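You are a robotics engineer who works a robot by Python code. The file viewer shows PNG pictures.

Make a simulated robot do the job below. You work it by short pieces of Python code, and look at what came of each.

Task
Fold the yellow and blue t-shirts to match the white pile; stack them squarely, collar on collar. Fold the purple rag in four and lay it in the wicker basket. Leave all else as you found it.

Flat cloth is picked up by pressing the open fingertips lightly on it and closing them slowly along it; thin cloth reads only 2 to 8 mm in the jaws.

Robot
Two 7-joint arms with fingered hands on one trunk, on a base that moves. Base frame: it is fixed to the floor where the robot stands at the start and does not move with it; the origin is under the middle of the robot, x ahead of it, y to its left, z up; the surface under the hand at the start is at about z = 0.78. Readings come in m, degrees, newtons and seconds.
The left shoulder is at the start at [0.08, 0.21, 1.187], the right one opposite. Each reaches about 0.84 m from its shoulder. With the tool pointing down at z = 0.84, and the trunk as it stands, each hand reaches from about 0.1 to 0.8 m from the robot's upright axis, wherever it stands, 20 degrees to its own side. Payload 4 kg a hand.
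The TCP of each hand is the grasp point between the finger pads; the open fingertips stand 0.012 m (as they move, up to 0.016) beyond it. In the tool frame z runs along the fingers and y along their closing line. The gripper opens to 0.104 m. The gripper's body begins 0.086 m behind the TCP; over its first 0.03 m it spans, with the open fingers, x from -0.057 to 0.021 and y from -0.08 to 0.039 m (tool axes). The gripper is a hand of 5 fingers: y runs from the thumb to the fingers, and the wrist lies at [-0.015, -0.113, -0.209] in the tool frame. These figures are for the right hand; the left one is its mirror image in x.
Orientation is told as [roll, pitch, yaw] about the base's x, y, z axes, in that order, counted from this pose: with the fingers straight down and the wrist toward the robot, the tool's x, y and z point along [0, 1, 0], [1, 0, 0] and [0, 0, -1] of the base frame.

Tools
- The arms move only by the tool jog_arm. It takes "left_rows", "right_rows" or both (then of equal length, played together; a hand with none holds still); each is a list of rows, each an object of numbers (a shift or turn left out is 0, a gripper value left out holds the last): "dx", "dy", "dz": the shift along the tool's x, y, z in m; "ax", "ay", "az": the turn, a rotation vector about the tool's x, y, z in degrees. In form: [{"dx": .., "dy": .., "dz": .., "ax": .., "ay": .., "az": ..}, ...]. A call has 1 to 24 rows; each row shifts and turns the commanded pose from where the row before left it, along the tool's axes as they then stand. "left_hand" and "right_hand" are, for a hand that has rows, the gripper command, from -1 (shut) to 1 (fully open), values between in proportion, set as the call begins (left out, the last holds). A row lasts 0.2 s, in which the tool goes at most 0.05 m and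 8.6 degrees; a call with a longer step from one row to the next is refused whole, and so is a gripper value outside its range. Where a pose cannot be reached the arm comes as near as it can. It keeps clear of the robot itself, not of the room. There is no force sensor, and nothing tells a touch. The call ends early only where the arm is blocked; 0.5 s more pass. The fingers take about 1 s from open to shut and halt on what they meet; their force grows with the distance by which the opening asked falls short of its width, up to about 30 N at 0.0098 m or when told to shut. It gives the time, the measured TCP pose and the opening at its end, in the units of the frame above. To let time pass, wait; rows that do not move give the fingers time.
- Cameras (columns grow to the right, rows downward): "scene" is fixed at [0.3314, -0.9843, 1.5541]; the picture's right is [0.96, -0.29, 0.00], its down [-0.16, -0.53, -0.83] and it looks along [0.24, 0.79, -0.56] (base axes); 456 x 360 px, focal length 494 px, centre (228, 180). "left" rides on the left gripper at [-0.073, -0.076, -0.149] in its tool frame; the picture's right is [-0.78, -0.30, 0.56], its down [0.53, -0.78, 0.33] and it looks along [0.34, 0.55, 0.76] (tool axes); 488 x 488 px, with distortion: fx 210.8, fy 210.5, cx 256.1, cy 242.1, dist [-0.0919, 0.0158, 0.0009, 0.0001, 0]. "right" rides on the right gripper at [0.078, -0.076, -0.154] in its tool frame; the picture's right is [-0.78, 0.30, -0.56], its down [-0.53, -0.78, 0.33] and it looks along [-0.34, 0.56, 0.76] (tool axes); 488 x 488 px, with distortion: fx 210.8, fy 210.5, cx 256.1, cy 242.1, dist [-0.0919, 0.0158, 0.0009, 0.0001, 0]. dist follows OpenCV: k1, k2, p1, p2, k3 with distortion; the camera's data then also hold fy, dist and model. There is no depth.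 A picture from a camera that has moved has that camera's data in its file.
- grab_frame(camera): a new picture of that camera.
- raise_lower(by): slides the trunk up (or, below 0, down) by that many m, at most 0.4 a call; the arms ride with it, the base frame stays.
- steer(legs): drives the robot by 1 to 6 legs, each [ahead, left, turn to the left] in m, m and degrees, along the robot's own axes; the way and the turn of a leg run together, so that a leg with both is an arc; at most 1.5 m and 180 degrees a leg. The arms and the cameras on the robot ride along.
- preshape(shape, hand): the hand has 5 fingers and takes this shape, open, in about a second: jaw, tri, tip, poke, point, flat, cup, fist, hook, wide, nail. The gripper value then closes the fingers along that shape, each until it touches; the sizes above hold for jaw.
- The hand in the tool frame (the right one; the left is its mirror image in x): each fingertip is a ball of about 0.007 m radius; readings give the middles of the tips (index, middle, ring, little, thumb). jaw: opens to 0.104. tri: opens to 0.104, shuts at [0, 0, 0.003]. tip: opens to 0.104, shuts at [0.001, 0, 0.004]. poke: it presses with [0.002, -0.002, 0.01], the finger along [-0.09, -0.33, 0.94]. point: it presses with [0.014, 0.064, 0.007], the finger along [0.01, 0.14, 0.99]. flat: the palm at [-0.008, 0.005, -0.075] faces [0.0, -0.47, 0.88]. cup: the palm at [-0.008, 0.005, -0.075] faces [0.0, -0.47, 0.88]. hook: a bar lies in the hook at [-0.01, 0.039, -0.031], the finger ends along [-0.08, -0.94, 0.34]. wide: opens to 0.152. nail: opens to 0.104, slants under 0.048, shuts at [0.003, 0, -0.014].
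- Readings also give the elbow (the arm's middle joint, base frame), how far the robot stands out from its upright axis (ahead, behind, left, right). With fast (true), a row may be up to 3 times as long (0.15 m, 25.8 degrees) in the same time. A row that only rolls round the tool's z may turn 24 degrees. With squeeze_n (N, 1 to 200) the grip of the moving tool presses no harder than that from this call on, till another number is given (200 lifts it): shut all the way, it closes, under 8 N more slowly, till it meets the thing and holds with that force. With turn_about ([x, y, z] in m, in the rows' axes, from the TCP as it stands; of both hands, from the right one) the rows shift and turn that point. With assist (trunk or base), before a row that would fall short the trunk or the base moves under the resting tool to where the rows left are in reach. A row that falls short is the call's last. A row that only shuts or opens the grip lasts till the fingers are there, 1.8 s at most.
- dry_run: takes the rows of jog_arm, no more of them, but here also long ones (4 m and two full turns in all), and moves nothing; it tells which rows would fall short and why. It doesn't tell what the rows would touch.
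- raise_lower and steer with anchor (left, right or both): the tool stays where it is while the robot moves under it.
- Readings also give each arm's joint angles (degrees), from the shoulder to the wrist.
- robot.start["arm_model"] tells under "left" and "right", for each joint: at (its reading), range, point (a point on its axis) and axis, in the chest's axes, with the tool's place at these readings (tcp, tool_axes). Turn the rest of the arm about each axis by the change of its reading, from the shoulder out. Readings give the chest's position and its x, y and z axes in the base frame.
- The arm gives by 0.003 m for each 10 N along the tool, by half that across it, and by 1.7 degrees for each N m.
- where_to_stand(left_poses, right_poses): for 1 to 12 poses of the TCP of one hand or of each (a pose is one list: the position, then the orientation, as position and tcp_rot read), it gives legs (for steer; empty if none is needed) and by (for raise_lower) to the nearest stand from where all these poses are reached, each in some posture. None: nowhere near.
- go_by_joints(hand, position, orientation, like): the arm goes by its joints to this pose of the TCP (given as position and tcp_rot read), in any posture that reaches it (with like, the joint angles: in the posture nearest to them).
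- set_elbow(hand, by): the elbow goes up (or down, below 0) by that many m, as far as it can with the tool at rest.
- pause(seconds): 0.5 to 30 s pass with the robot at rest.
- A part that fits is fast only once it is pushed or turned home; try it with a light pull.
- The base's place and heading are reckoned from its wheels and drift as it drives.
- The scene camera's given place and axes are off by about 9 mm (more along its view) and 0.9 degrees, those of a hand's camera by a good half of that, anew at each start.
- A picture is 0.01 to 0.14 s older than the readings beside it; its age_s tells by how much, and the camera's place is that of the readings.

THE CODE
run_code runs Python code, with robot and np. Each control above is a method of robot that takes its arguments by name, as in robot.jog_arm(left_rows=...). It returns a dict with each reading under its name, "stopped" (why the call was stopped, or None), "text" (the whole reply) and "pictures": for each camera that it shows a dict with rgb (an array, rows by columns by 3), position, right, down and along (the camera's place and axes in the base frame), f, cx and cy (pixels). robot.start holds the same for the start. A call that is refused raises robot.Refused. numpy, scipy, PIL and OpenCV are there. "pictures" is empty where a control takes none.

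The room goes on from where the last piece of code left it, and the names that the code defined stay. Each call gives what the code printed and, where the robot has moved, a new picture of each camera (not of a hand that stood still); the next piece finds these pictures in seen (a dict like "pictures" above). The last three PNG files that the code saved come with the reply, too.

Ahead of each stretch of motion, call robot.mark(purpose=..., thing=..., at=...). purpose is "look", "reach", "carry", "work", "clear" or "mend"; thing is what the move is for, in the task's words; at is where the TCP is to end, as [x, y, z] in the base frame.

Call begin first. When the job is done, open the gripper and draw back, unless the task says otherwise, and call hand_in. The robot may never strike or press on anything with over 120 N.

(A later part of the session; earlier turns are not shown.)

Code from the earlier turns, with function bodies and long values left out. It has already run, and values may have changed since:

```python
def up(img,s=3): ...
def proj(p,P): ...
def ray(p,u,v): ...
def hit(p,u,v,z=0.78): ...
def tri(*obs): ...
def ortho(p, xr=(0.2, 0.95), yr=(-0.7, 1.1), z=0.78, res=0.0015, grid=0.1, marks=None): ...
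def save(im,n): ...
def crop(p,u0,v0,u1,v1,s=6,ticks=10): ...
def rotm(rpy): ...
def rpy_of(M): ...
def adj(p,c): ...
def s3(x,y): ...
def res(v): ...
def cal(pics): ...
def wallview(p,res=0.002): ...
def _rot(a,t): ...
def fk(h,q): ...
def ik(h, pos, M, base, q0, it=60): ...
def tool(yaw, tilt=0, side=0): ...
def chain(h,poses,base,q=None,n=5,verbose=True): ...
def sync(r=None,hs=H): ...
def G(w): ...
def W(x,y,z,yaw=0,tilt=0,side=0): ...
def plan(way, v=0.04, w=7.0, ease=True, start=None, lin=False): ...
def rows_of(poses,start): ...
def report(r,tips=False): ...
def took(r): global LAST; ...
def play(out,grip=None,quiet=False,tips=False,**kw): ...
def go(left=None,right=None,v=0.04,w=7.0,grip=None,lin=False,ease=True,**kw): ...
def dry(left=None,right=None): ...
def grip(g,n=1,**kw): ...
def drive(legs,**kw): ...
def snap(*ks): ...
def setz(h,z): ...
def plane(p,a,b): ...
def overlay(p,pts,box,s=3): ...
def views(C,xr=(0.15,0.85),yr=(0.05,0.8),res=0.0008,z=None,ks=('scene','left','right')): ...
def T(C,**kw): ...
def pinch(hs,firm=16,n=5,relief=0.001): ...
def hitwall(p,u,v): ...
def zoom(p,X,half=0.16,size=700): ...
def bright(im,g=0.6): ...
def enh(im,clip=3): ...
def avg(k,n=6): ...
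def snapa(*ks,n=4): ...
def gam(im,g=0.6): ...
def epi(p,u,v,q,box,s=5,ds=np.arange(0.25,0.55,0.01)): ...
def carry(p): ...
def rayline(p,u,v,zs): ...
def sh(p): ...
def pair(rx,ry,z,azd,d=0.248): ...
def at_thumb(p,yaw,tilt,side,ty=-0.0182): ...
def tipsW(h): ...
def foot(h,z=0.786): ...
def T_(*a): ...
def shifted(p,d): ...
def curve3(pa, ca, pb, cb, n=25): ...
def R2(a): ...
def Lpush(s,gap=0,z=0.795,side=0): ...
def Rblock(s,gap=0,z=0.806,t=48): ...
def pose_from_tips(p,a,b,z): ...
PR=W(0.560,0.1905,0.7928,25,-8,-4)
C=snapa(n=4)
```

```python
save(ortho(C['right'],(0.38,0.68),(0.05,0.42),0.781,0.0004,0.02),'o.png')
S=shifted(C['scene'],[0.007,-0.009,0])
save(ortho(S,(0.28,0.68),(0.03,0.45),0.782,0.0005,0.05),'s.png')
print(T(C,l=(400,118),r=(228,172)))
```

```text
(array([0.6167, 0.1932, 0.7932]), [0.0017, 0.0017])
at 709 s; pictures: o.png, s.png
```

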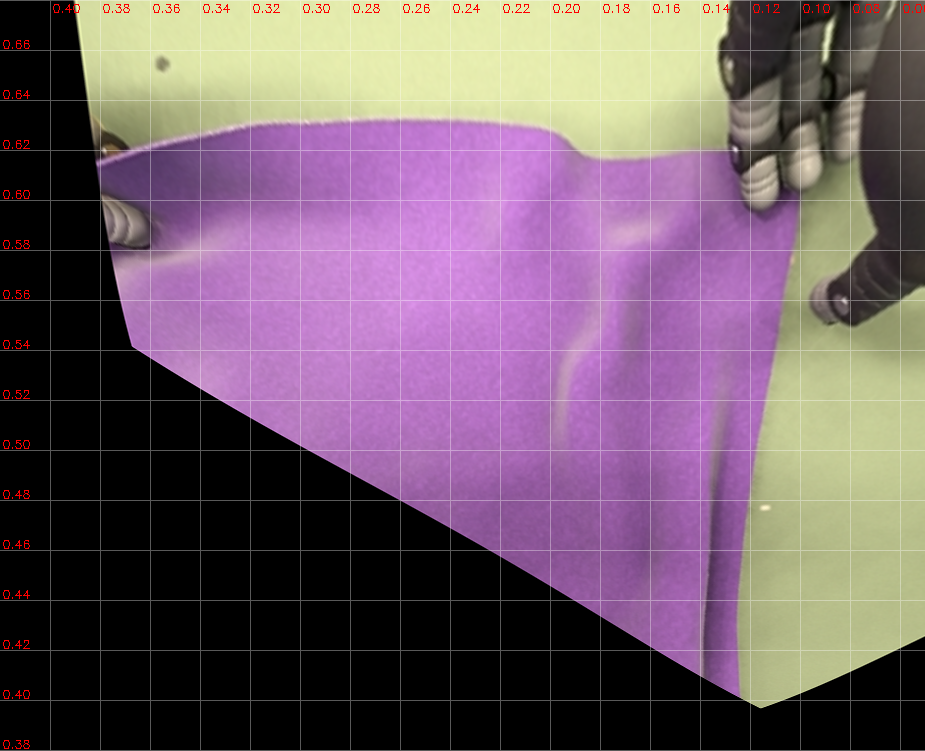

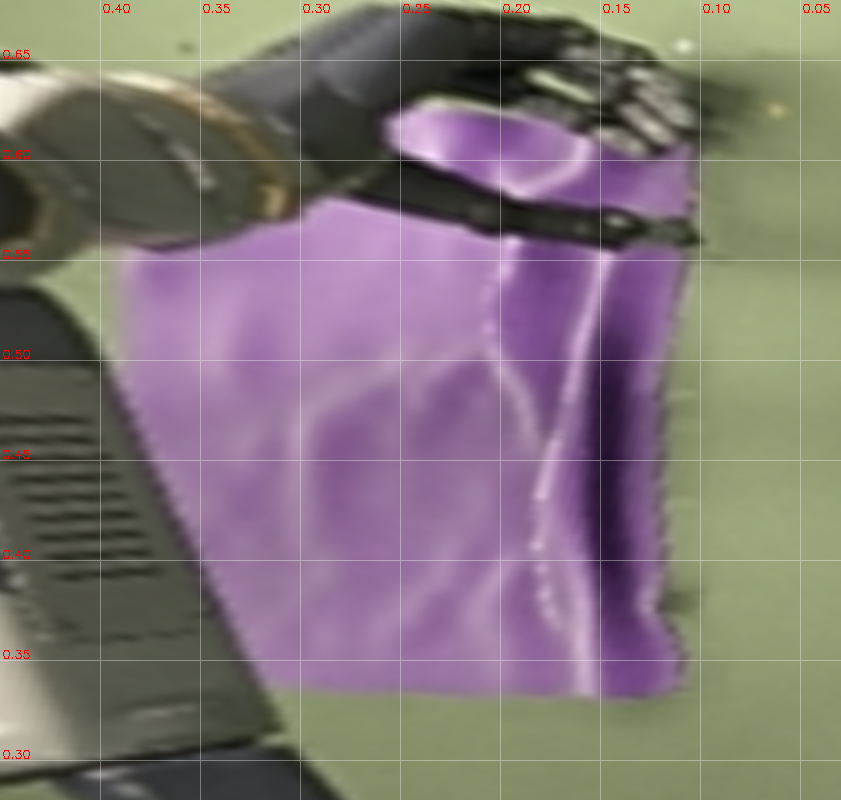

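```python
PR=W(0.5865,0.127,0.7905,13,-2,0)
dry(None,[W(0.581,0.11,0.805,20,-6,-2),W(0.5865,0.126,0.803,13,-2,0),PR,W(0.57,0.125,0.86,14,10),W(0.48,0.125,0.90,16,20),W(0.39,0.13,0.85,16,30),W(0.37,0.13,0.80,16,30)])
robot.mark(purpose='reach',thing='purple rag: pinch its far right corner',at=[0.5865,0.127,0.7905])
go(None,[W(0.579,0.108,0.804,20,-6,-2),W(0.5865,0.126,0.803,13,-2,0),PR],v=[0.015,0.02,0.008],grip={'right':0.034},tips=True)
C=snapa('right',n=4)
save(crop(C['right'],160,170,340,360,4,10),'r.png')
```

```text
every row is in reach
right fingertips at the last pose, as now bent (base frame): [[0.39, 0.144, 0.809], [0.395, 0.127, 0.809], [0.398, 0.112, 0.813], [0.398, 0.095, 0.825], [0.349, 0.125, 0.785]]
t=710.2 stop=None base=[-0.0191, 0.3402, -0.3] chest z=1.1873
 l pos=[0.5949, 0.3642, 0.7934] rot=[-0.2, 0.2, -8.0] open=0.0 err_mm=[-0.1  0.2  1.6] 0.3deg elb=[0.317, 0.641, 1.061] q=[16, 65, -92, 65, 37, -54, 58]
   tips=[[-0.0065, 0.0041, 0.004], [0.011, 0.0013, 0.0045], [0.027, -0.0004, -0.001], [0.0433, 0.0027, -0.0113], [0.0004, -0.0094, 0.0037]] z=[0.7894 0.7889 0.7943 0.8045 0.7897]
 r pos=[0.5859, 0.1282, 0.7918] rot=[-0.2, 2.0, 13.1] open=0.0355 err_mm=[-0.6  1.2  1.3] 0.2deg elb=[0.194, 0.056, 0.93] q=[24, 34, -32, 72, -158, 66, 172]
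   tips=[[0.0062, 0.0249, 0.0047], [-0.0111, 0.0242, 0.0033], [-0.0269, 0.0233, 0.0003], [-0.0437, 0.0258, -0.0121], [0.0, -0.0239, 0.0034]] z=[0.7862 0.7877 0.7908 0.8031 0.7892]
at 710 s; pictures: scene, right, r.png
```

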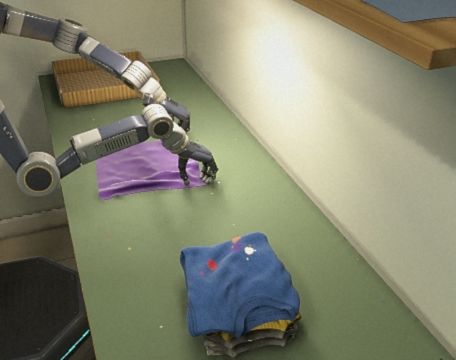

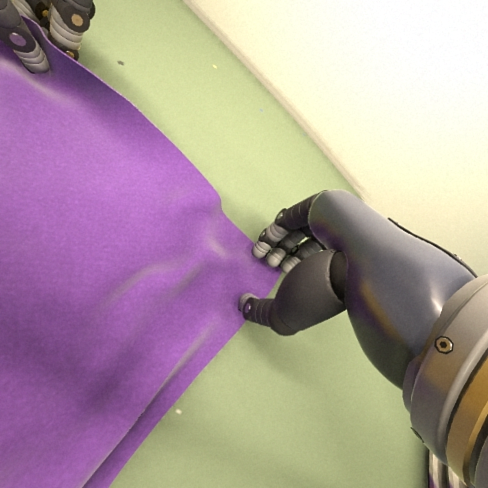

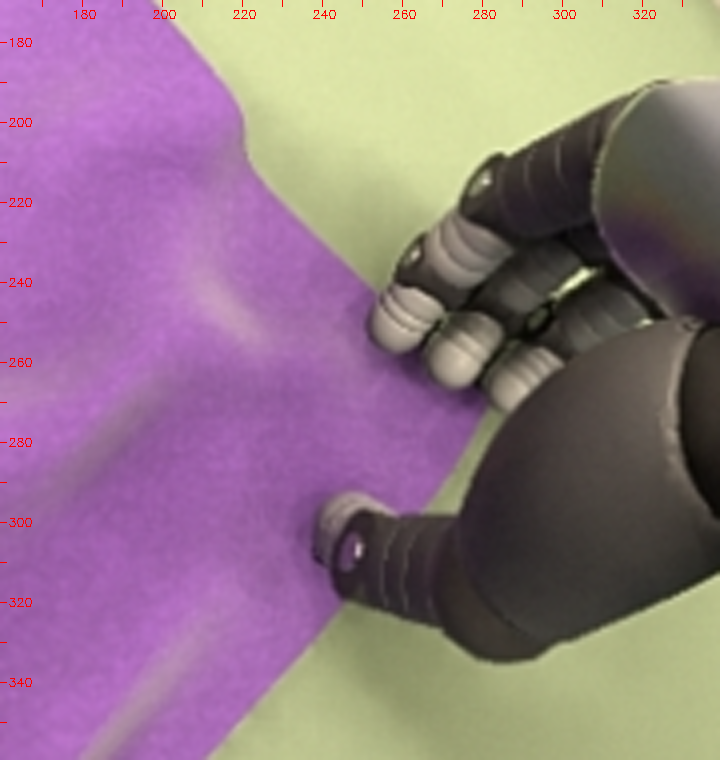

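```python
play({'right':[PR]*7},{'right':0},squeeze_n=7.5,tips=True)
C=snapa('right','scene',n=4)
save(crop(C['right'],160,170,340,360,4,10),'r.png')
save(crop(C['scene'],160,140,225,200,10,10),'s.png')
```

```text
t=712.7 stop=None base=[-0.0192, 0.3402, -0.3] chest z=1.1873
 l pos=[0.5948, 0.3644, 0.7933] rot=[-0.3, 0.2, -8.0] open=0.0 err_mm=[-0.2  0.4  1.5] 0.4deg elb=[0.317, 0.641, 1.061] q=[16, 65, -92, 65, 37, -54, 58]
   tips=[[-0.0065, 0.0041, 0.004], [0.011, 0.0013, 0.0045], [0.027, -0.0004, -0.001], [0.0433, 0.0027, -0.0113], [0.0004, -0.0094, 0.0037]] z=[0.7893 0.7887 0.7942 0.8044 0.7896]
 r pos=[0.5855, 0.1286, 0.7923] rot=[-0.3, 2.0, 13.1] open=0.0 err_mm=[-1.   1.6  1.8] 0.3deg elb=[0.194, 0.056, 0.93] q=[24, 34, -32, 72, -158, 66, 172]
   tips=[[0.0072, 0.0049, 0.0049], [-0.0111, 0.0019, 0.0051], [-0.0278, -0.0005, 0.0008], [-0.0431, 0.0022, -0.0118], [0.0005, -0.0086, 0.004]] z=[0.7872 0.7872 0.7917 0.8042 0.7886]
at 713 s; pictures: scene, right, r.png, s.png
```

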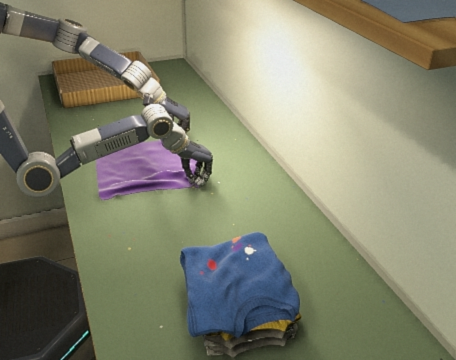

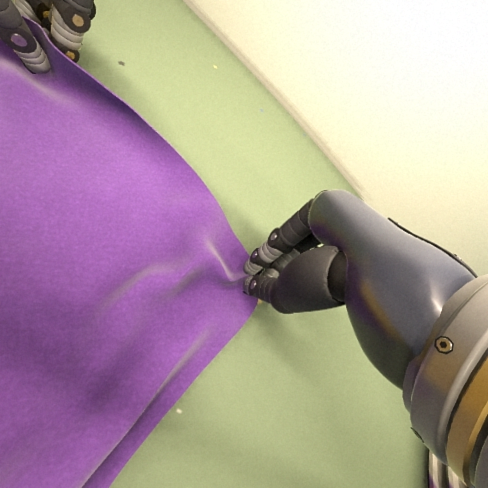

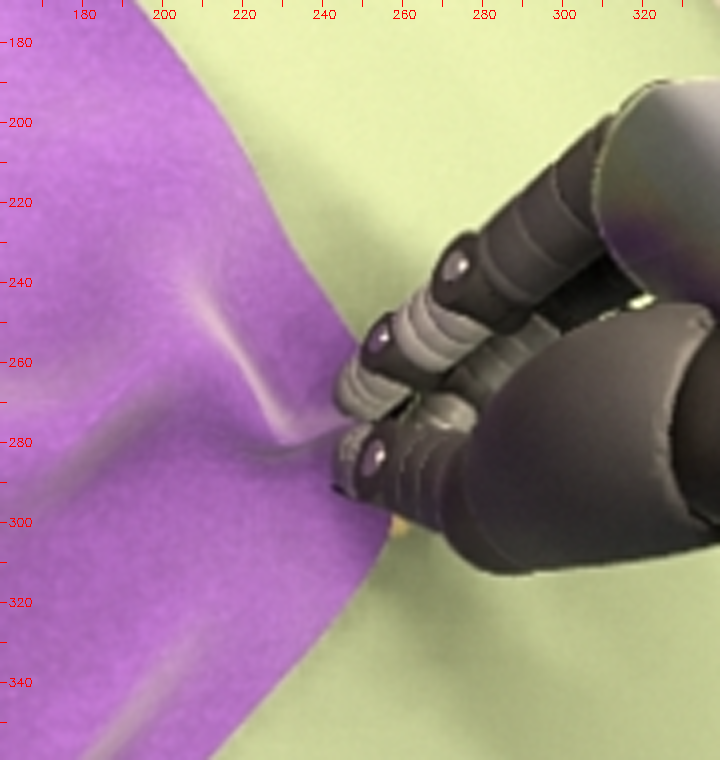

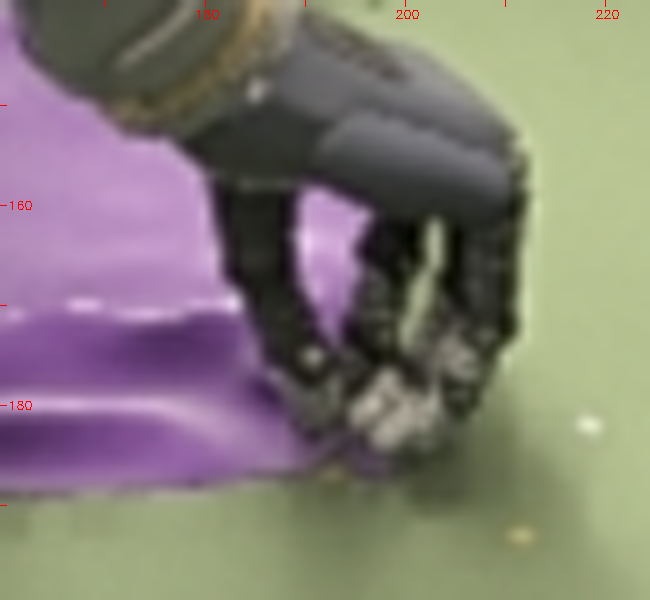

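```python
robot.mark(purpose='work',thing='purple rag: first fold, far edge onto near edge',at=[0.583,0.126,0.83])
go([W(0.592,0.368,0.83,-8,4)],[W(0.583,0.126,0.83,13,3)],v=0.012,grip={'left':0,'right':0},squeeze_n=12,tips=True)
C=snapa(n=4)
save(crop(C['right'],0,0,340,488,2,10),'r.png')
save(crop(C['left'],180,40,488,488,2,10),'l.png')
save(crop(C['scene'],85,110,225,210,7,10),'s.png')
```

```text
t=714.4 stop=None base=[-0.0192, 0.3402, -0.3] chest z=1.1876
 l pos=[0.5923, 0.3684, 0.8317] rot=[0.1, -3.7, -8.0] open=0.0 err_mm=[0.3 0.4 1.7] 0.3deg elb=[0.316, 0.659, 1.072] q=[19, 67, -92, 73, 33, -57, 61]
   tips=[[-0.0066, 0.0042, 0.0043], [0.011, 0.0013, 0.0045], [0.027, -0.0004, -0.001], [0.0433, 0.0027, -0.0113], [-0.0009, -0.0075, 0.0029]] z=[0.8277 0.8273 0.8327 0.8432 0.8283]
 r pos=[0.5823, 0.1276, 0.8308] rot=[-0.1, -3.0, 13.1] open=0.0 err_mm=[-0.7  1.6  0.8] 0.1deg elb=[0.183, 0.055, 0.925] q=[26, 32, -30, 80, -158, 68, 172]
   tips=[[0.0085, 0.005, 0.0042], [-0.0107, 0.0017, 0.0054], [-0.0278, -0.0005, 0.0008], [-0.0431, 0.0022, -0.0118], [0.0009, -0.0081, 0.0044]] z=[0.8269 0.8255 0.83   0.8428 0.826 ]
at 722 s; pictures: scene, right, left, r.png, l.png, s.png
```

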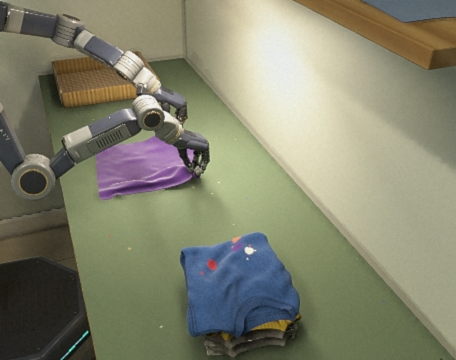

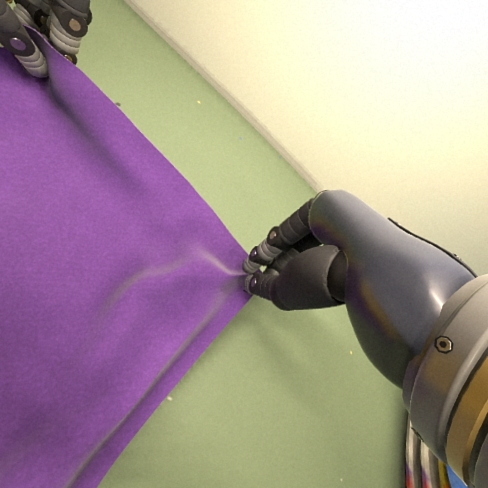

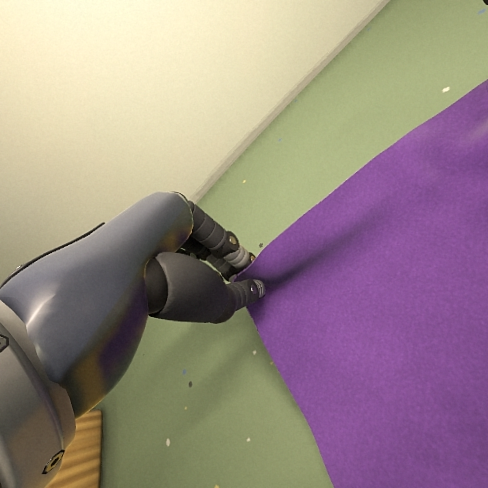

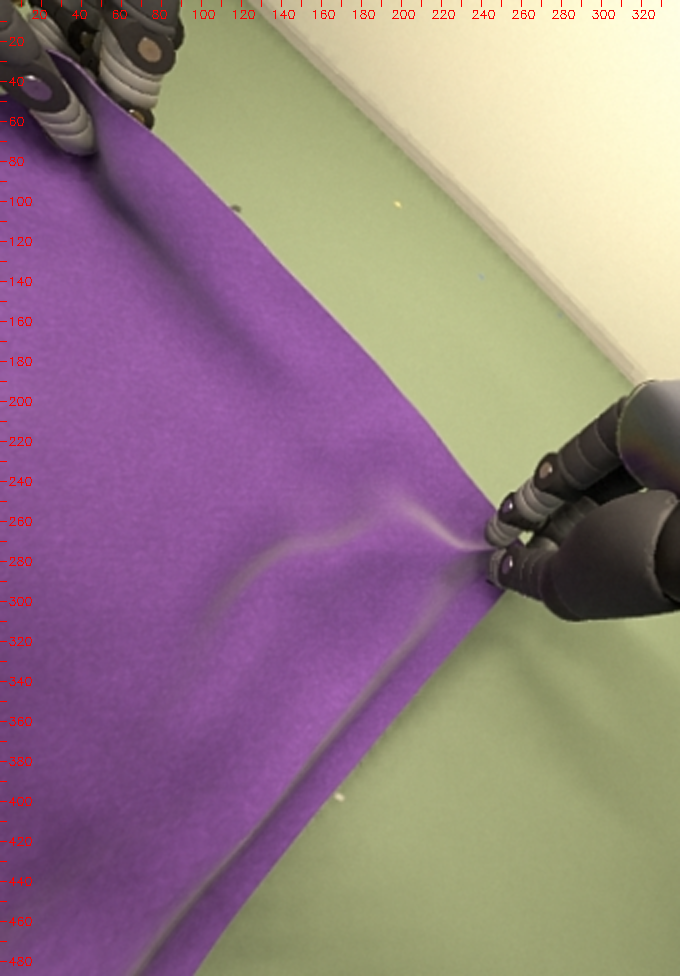

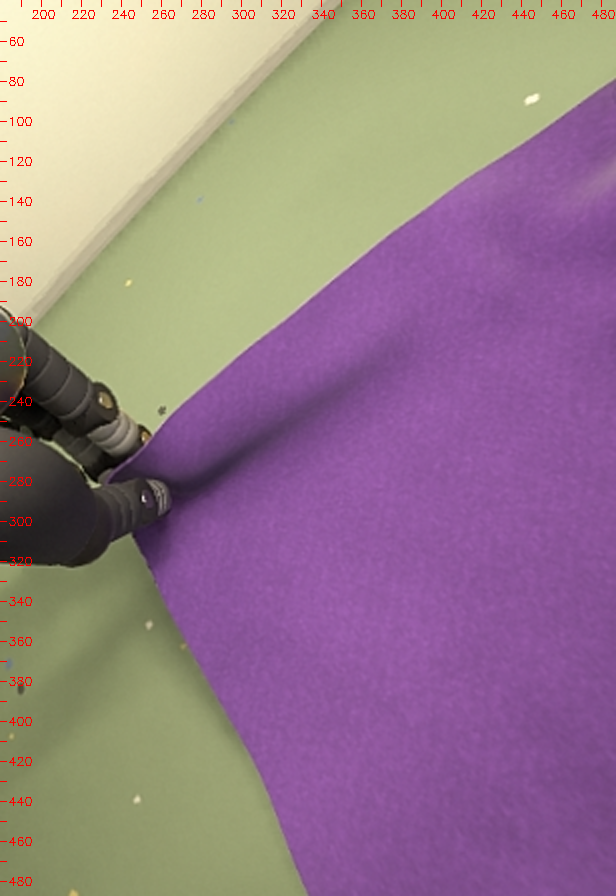

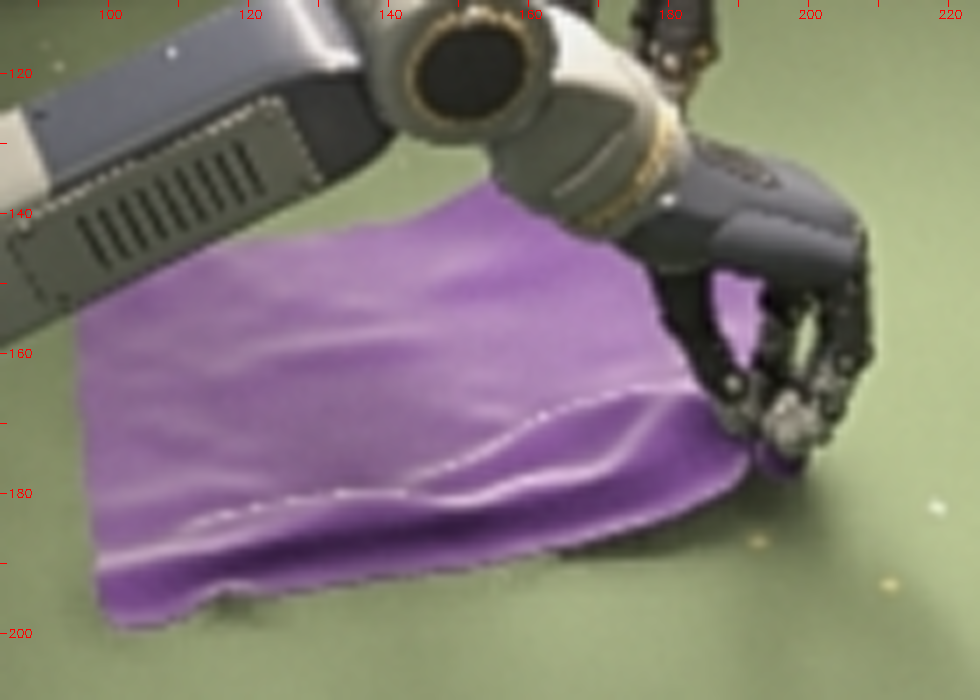

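```python
LW=[W(0.567,0.372,0.872,-8,10),W(0.495,0.378,0.893,-8,18),W(0.43,0.383,0.866,-8,25),W(0.398,0.386,0.832,-8,28)]
RW=[W(0.557,0.128,0.87,14,10),W(0.485,0.132,0.889,16,18),W(0.42,0.136,0.862,17,25),W(0.388,0.139,0.83,17,28)]
dry(LW+[W(0.375,0.388,0.80,-8,30)],RW+[W(0.36,0.139,0.80,17,30)])
```

```text
every row is in reach
left fingertips at the last pose, as now bent (base frame): [[0.378, 0.38, 0.799], [0.379, 0.399, 0.798], [0.379, 0.415, 0.801], [0.377, 0.431, 0.813], [0.369, 0.389, 0.795]]
right fingertips at the last pose, as now bent (base frame): [[0.363, 0.151, 0.798], [0.366, 0.131, 0.796], [0.366, 0.113, 0.8], [0.368, 0.098, 0.812], [0.354, 0.14, 0.793]]
at 728 s; pictures: scene
```

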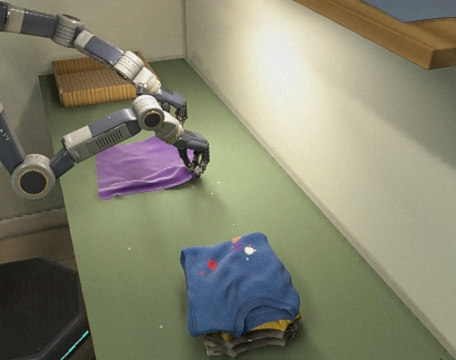

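```python
robot.mark(purpose='work',thing='purple rag: first fold, far edge onto near edge',at=[0.388,0.139,0.83])
go(LW,RW,v=0.02,w=5,tips=True)
C=snapa(n=4)
save(crop(C['right'],0,0,488,488,2,20),'r.png')
save(crop(C['left'],0,0,488,488,2,20),'l.png')
save(crop(C['scene'],70,110,210,210,7,10),'s.png')
```

```text
t=732.5 stop=None base=[-0.0191, 0.3402, -0.3] chest z=1.1884
 l pos=[0.3979, 0.386, 0.8334] rot=[-0.2, -27.9, -7.9] open=0.0 err_mm=[-0.1  0.   1.4] 0.2deg elb=[0.227, 0.725, 1.01] q=[43, 51, -131, 114, -29, -80, 98]
   tips=[[-0.0066, 0.0042, 0.0043], [0.011, -0.0002, 0.0043], [0.027, -0.0004, -0.001], [0.0433, 0.0027, -0.0113], [0.0006, -0.0081, 0.0039]] z=[0.8316 0.8295 0.834  0.8445 0.8262]
 r pos=[0.3873, 0.1406, 0.8304] rot=[0.0, -28.0, 16.8] open=0.0 err_mm=[-0.7  1.6  0.4] 0.2deg elb=[-0.069, 0.197, 0.924] q=[28, -25, -3, 118, -128, 50, 119]
   tips=[[0.0061, 0.0042, 0.0048], [-0.0107, 0.0003, 0.0033], [-0.0278, -0.0005, 0.0008], [-0.0431, 0.0022, -0.0118], [-0.0027, -0.0063, 0.0027]] z=[0.8281 0.8276 0.8295 0.8419 0.8251]
at 736 s; pictures: scene, right, left, r.png, l.png, s.png
```

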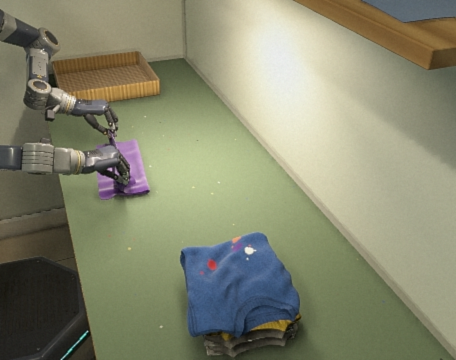

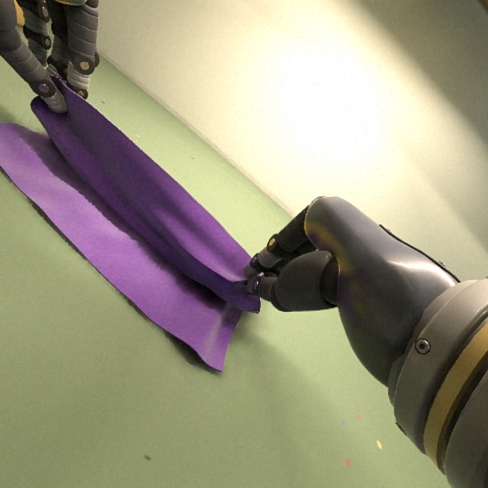

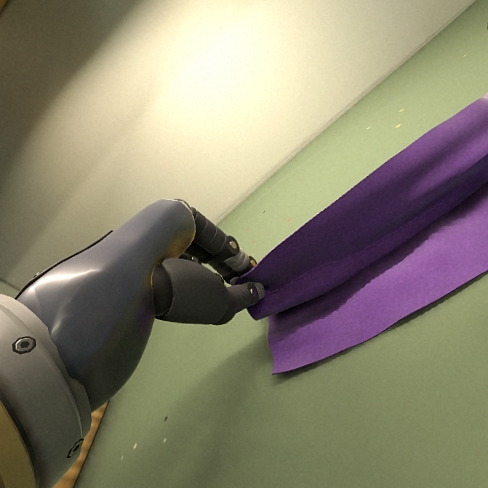

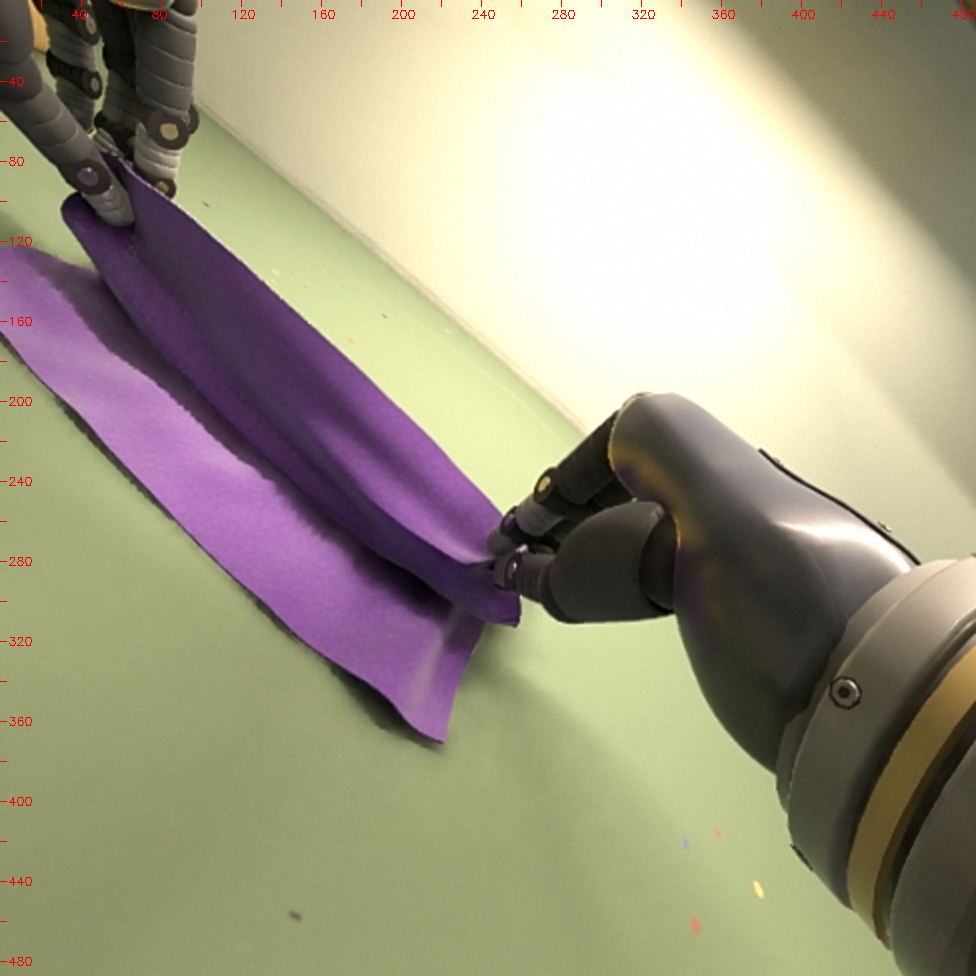

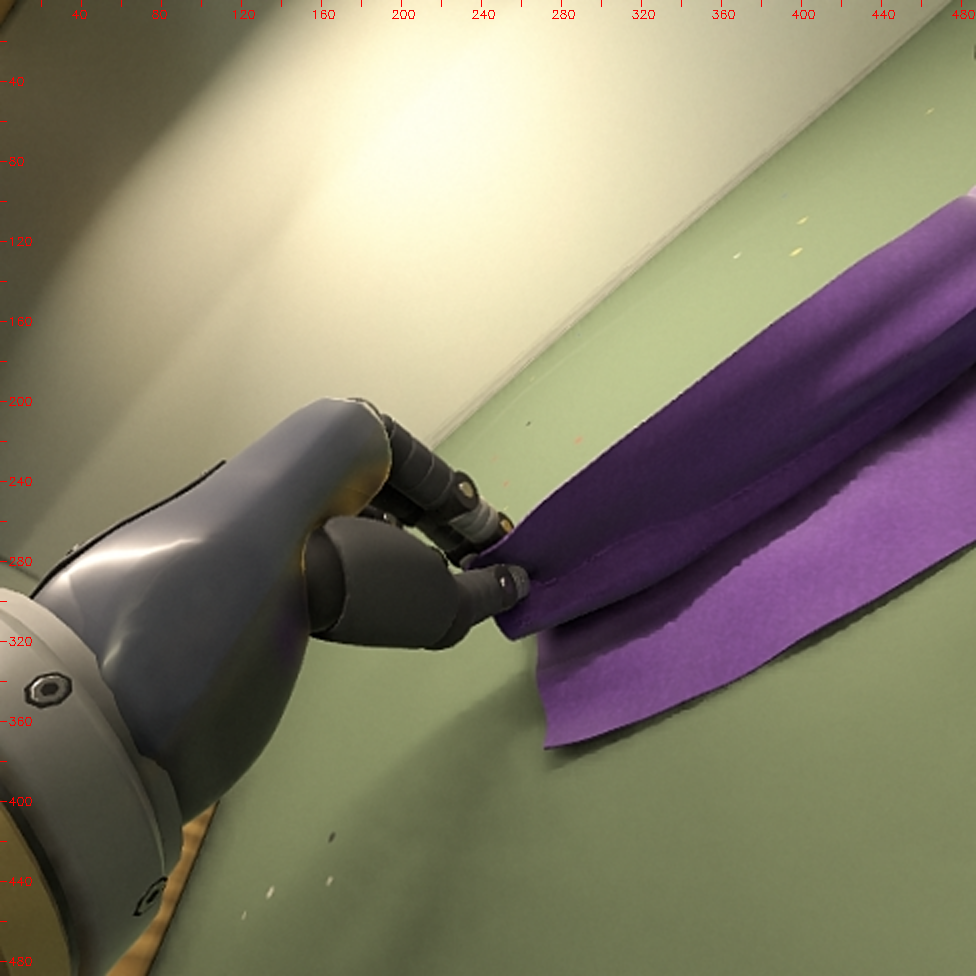

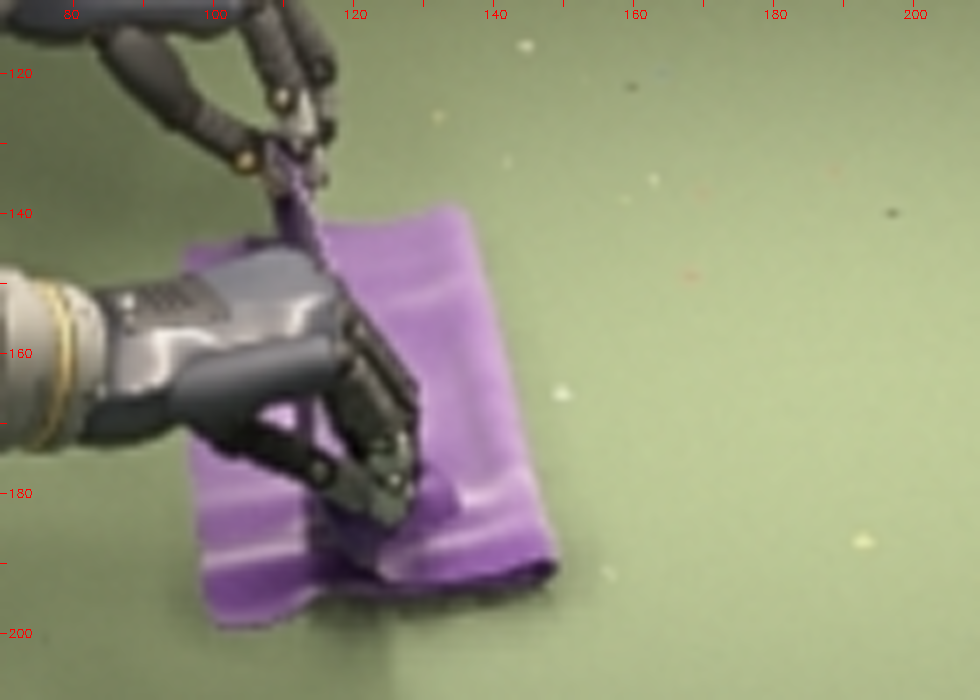

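```python
S=shifted(C['scene'],[0.007,-0.009,0]); C2=dict(C); C2['scene']=S
print('B',hit(C['right'],221.5,370.5,0.783),T(C2,r=(221.5,370.5),s=(100.5,199)))
print('C',hit(C['left'],272,373.5,0.783),hit(C['left'],272,373.5,0.79),T(C2,l=(272,373.5),s=(95,144.5)))
print('fold R',hit(S,149,190.5,0.788),'fold L',hit(S,135.5,139.5,0.792))
print('D',T(C,l=(231,280),r=(52,75)))
print('bulge L',T(C,l=(254,319),r=(31,103)),'bulge R',T(C2,r=(257,312),s=(117,189)))
save(ortho(C['right'],(0.28,0.52),(0.06,0.44),0.783,0.0004,0.02),'o.png')
save(ortho(C['left'],(0.28,0.52),(0.06,0.44),0.783,0.0004,0.02),'o2.png')
save(ortho(S,(0.28,0.52),(0.06,0.44),0.785,0.0004,0.02),'s.png')
```

```text
B [0.33003747 0.11516677 0.783     ] (array([0.3334, 0.1143, 0.7803]), [0.0014, 0.0014])
C [0.34755409 0.41022595 0.783     ] [0.34297329 0.40592213 0.79      ] (array([0.3432, 0.4067, 0.7862]), [0.0021, 0.0021])
fold R [0.46305385 0.10970533 0.788     ] fold L [0.46622222 0.39235711 0.792     ]
D (array([0.39  , 0.3913, 0.8487]), [0.0022, 0.0022])
bulge L (array([0.3828, 0.401 , 0.812 ]), [0.0014, 0.0014]) bulge R (array([0.381 , 0.114 , 0.8064]), [0.0012, 0.0012])
at 736 s; pictures: o.png, o2.png, s.png
```

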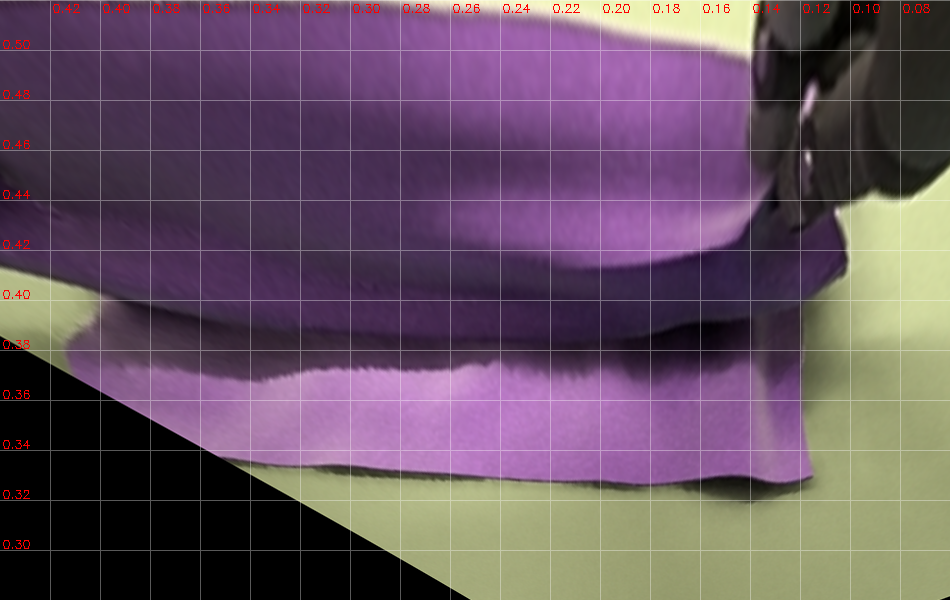

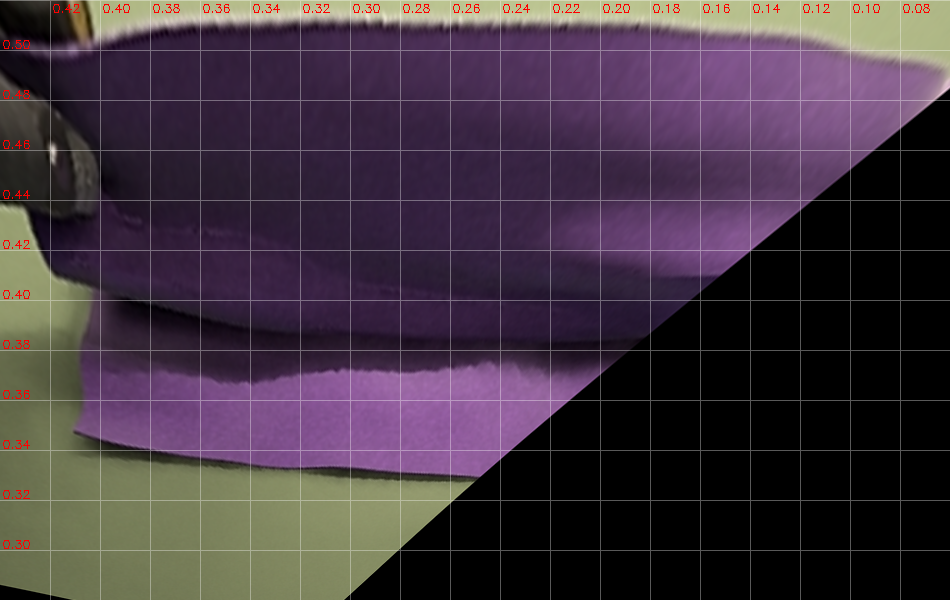

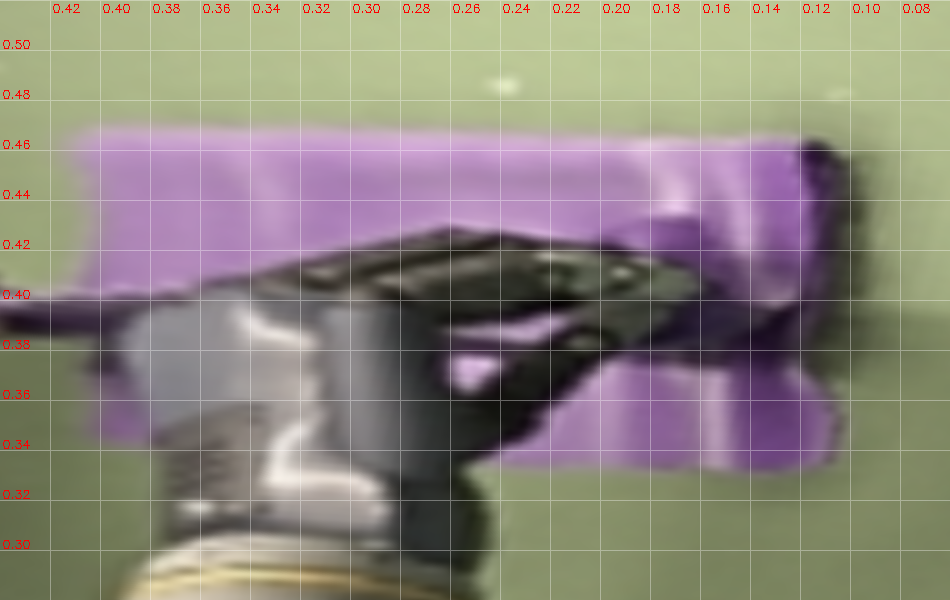

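```python
LW=[W(0.43,0.384,0.864,-8,28),W(0.466,0.382,0.874,-8,28),W(0.449,0.383,0.85,-8,29),W(0.42,0.386,0.824,-8,30)]
RW=[W(0.42,0.138,0.86,17,28),W(0.455,0.136,0.869,17,28),W(0.437,0.137,0.846,17,29),W(0.41,0.14,0.822,17,30)]
robot.mark(purpose='work',thing='purple rag: even up the first fold',at=[0.41,0.14,0.822])
go(LW,RW,v=0.016,w=5,tips=True)
C=snapa(n=4)
S=shifted(C['scene'],[0.007,-0.009,0]); C2=dict(C); C2['scene']=S
save(crop(C['right'],0,40,340,400,2,20),'r.png')
save(crop(C['left'],180,80,488,420,2,20),'l.png')
save(crop(C['scene'],70,110,210,210,7,10),'s.png')
```

```text
t=739.0 stop=None base=[-0.0191, 0.3402, -0.3] chest z=1.1871
 l pos=[0.42, 0.3869, 0.8252] rot=[-0.1, -29.8, -7.9] open=0.0 err_mm=[0.  0.9 1.2] 0.2deg elb=[0.225, 0.725, 1.007] q=[43, 51, -129, 110, -31, -76, 99]
   tips=[[-0.0066, 0.0042, 0.0043], [0.011, -0.0002, 0.0043], [0.027, -0.0004, -0.001], [0.0433, 0.0027, -0.0113], [0.0003, -0.0079, 0.0029]] z=[0.8236 0.8214 0.8258 0.8363 0.8188]
 r pos=[0.4098, 0.1419, 0.8226] rot=[0.0, -29.8, 16.9] open=0.0 err_mm=[-0.2  1.9  0.6] 0.2deg elb=[-0.055, 0.188, 0.915] q=[28, -21, -5, 114, -127, 47, 118]
   tips=[[0.0061, 0.0042, 0.0048], [-0.0107, 0.0003, 0.0033], [-0.0278, -0.0005, 0.0008], [-0.0431, 0.0022, -0.0118], [-0.0027, -0.0063, 0.0027]] z=[0.8205 0.8199 0.8217 0.8339 0.8171]
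at 742 s; pictures: scene, right, left, r.png, l.png, s.png
```

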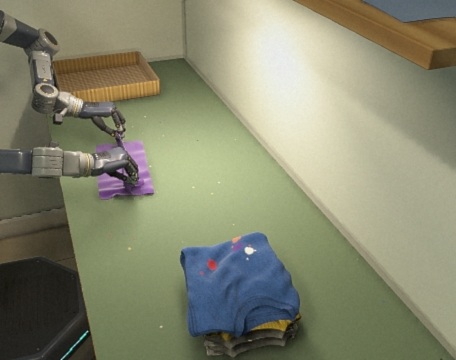

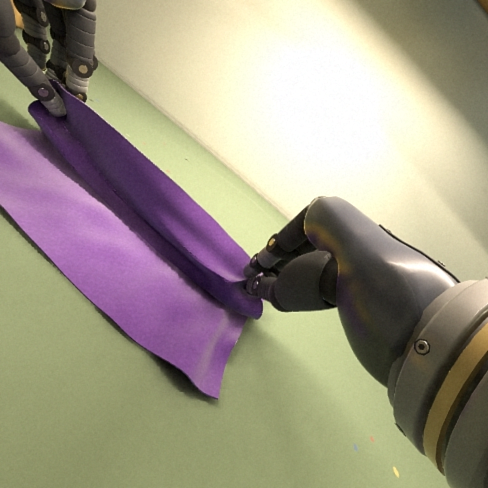

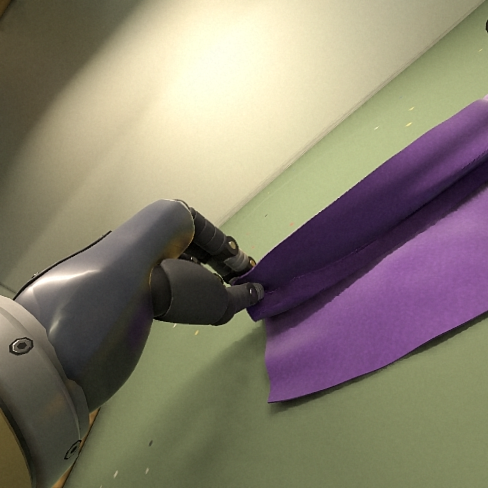

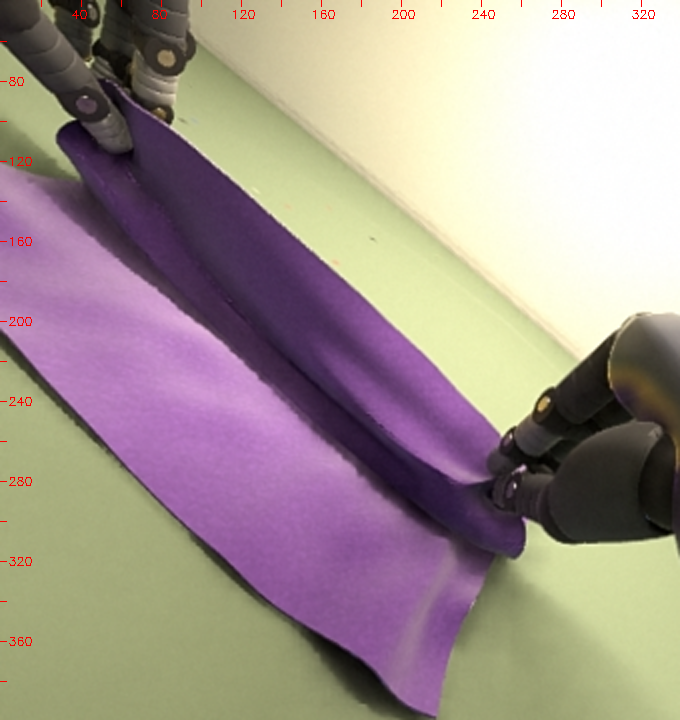

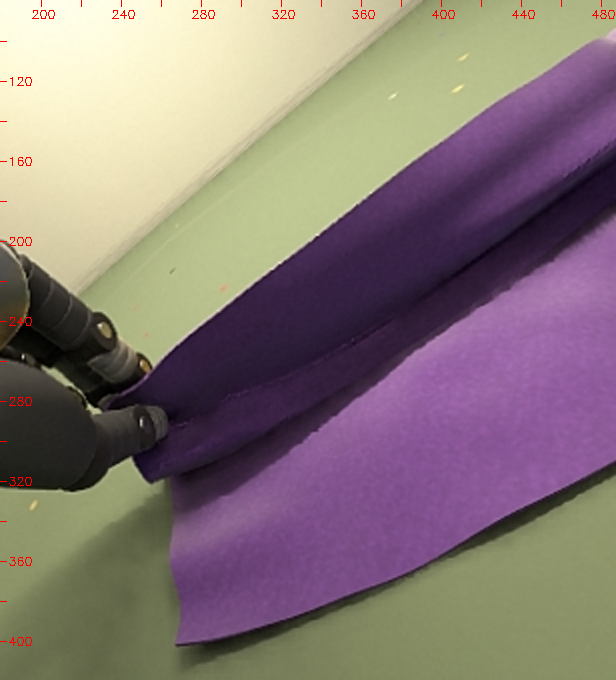

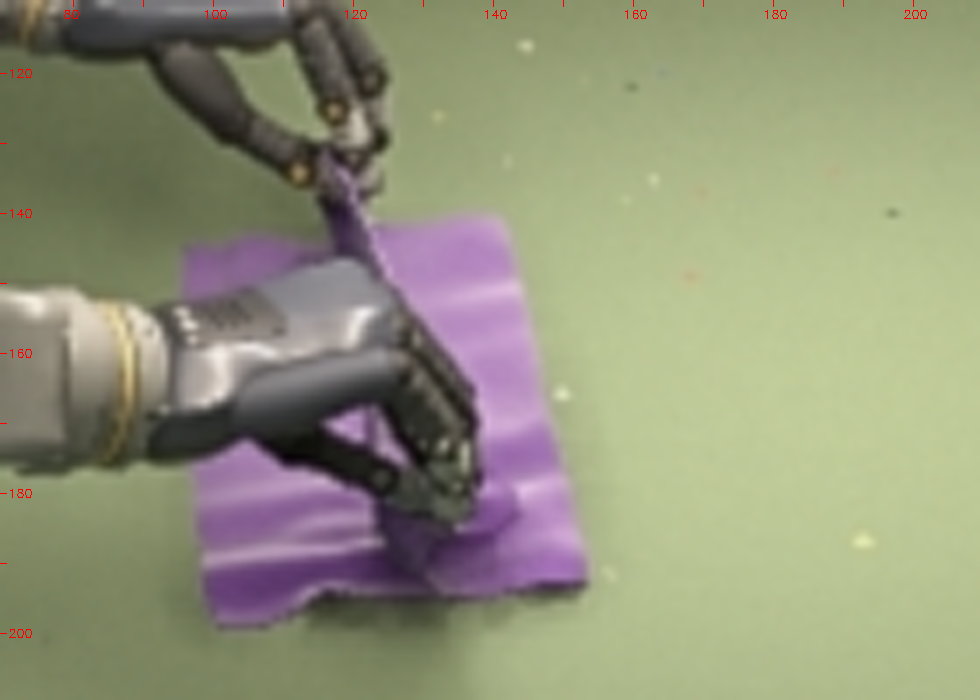

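```python
print('fold R',hit(S,153.5,192,0.785),'fold L',hit(S,141.5,141,0.787))
LW=[W(0.40,0.388,0.811,-8,26),W(0.385,0.389,0.803,-8,20)]
RW=[W(0.394,0.140,0.812,17,23),W(0.381,0.141,0.805,17,13)]
dry(LW+[W(0.34,0.392,0.802,-8,12),W(0.32,0.394,0.83,-8,10)],RW+[W(0.36,0.14,0.80,17,2),W(0.32,0.14,0.80,20,-2),W(0.31,0.13,0.83,25,0)])
```

```text
fold R [0.47405384 0.10382692 0.785     ] fold L [0.48386861 0.38690005 0.787     ]
Traceback (most recent call last):
  File "code256", line 4, in <module>
    dry(LW+[W(0.34,0.392,0.802,-8,12),W(0.32,0.394,0.83,-8,10)],RW+[W(0.36,0.14,0.80,17,2),W(0.32,0.14,0.80,20,-2),W(0.31,0.13,0.83,25,0)])
    ~~~^^^^^^^^^^^^^^^^^^^^^^^^^^^^^^^^^^^^^^^^^^^^^^^^^^^^^^^^^^^^^^^^^^^^^^^^^^^^^^^^^^^^^^^^^^^^^^^^^^^^^^^^^^^^^^^^^^^^^^^^^^^^^^^^^^^^
  File "code8", line 68, in dry
    print(robot.dry_run(**args)['text'])
          ~~~~~~~~~~~~~^^^^^^^^
Refused: give rows for one hand, or as many for the one as for the other
at 742 s; pictures: none, as the robot has not moved
```

```python
dry(LW+[W(0.36,0.39,0.802,-8,14),W(0.34,0.392,0.802,-8,12),W(0.32,0.394,0.83,-8,10)],RW+[W(0.36,0.14,0.80,17,2),W(0.32,0.14,0.80,20,-2),W(0.31,0.13,0.83,25,0)])
dry(None,RW+[W(0.36,0.14,0.80,17,2),W(0.32,0.14,0.80,20,-2),W(0.31,0.13,0.83,35,0),W(0.34,0.14,0.85,88,0),W(0.35,0.14,0.795,88,0)])
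```

```text
every row is in reach
left fingertips at the last pose, as now bent (base frame): [[0.323, 0.387, 0.828], [0.322, 0.405, 0.827], [0.324, 0.421, 0.831], [0.326, 0.437, 0.843], [0.313, 0.395, 0.827]]
right fingertips at the last pose, as now bent (base frame): [[0.31, 0.139, 0.825], [0.314, 0.121, 0.826], [0.32, 0.106, 0.83], [0.329, 0.093, 0.842], [0.305, 0.126, 0.827]]
every row is in reach
right fingertips at the last pose, as now bent (base frame): [[0.343, 0.146, 0.79], [0.36, 0.141, 0.791], [0.377, 0.139, 0.795], [0.392, 0.142, 0.807], [0.352, 0.135, 0.792]]
at 742 s; pictures: scene
```

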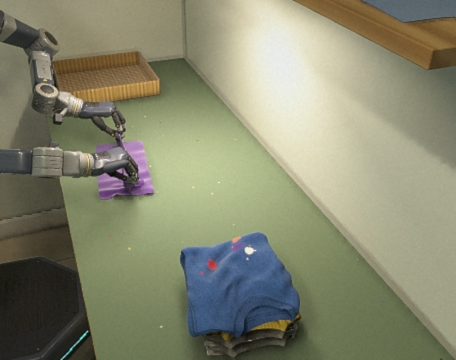

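```python
robot.mark(purpose='work',thing='purple rag: first fold, lay the edge down',at=[0.381,0.141,0.805])
go(LW,RW,v=0.012,w=5,tips=True)
C=snapa(n=4)
S=shifted(C['scene'],[0.007,-0.009,0]); C2=dict(C); C2['scene']=S
save(crop(C['right'],0,40,340,400,2,20),'r.png')
save(crop(C['left'],180,80,488,420,2,20),'l.png')
save(crop(C['scene'],70,110,210,210,7,10),'s.png')
```

```text
t=743.4 stop=None base=[-0.0191, 0.3402, -0.3] chest z=1.1871
 l pos=[0.3844, 0.3892, 0.8047] rot=[0.0, -20.0, -8.1] open=0.0 err_mm=[-0.6  0.2  1.7] 0.1deg elb=[0.219, 0.727, 1.003] q=[45, 50, -130, 114, -22, -77, 95]
   tips=[[-0.0066, 0.0042, 0.0043], [0.011, -0.0002, 0.0043], [0.027, -0.0004, -0.001], [0.0433, 0.0027, -0.0113], [0.0003, -0.0079, 0.0029]] z=[0.8021 0.8006 0.8055 0.8162 0.7993]
 r pos=[0.381, 0.143, 0.8056] rot=[0.0, -13.1, 16.8] open=0.0 err_mm=[0.  2.  0.6] 0.2deg elb=[-0.042, 0.179, 0.908] q=[27, -18, -10, 119, -152, 61, 139]
   tips=[[0.0053, 0.0049, 0.0047], [-0.0107, 0.0003, 0.0033], [-0.0278, -0.0005, 0.0008], [-0.0431, 0.0022, -0.0118], [-0.0027, -0.0063, 0.0027]] z=[0.8021 0.8025 0.8047 0.8176 0.8015]
at 744 s; pictures: scene, right, left, r.png, l.png, s.png
```

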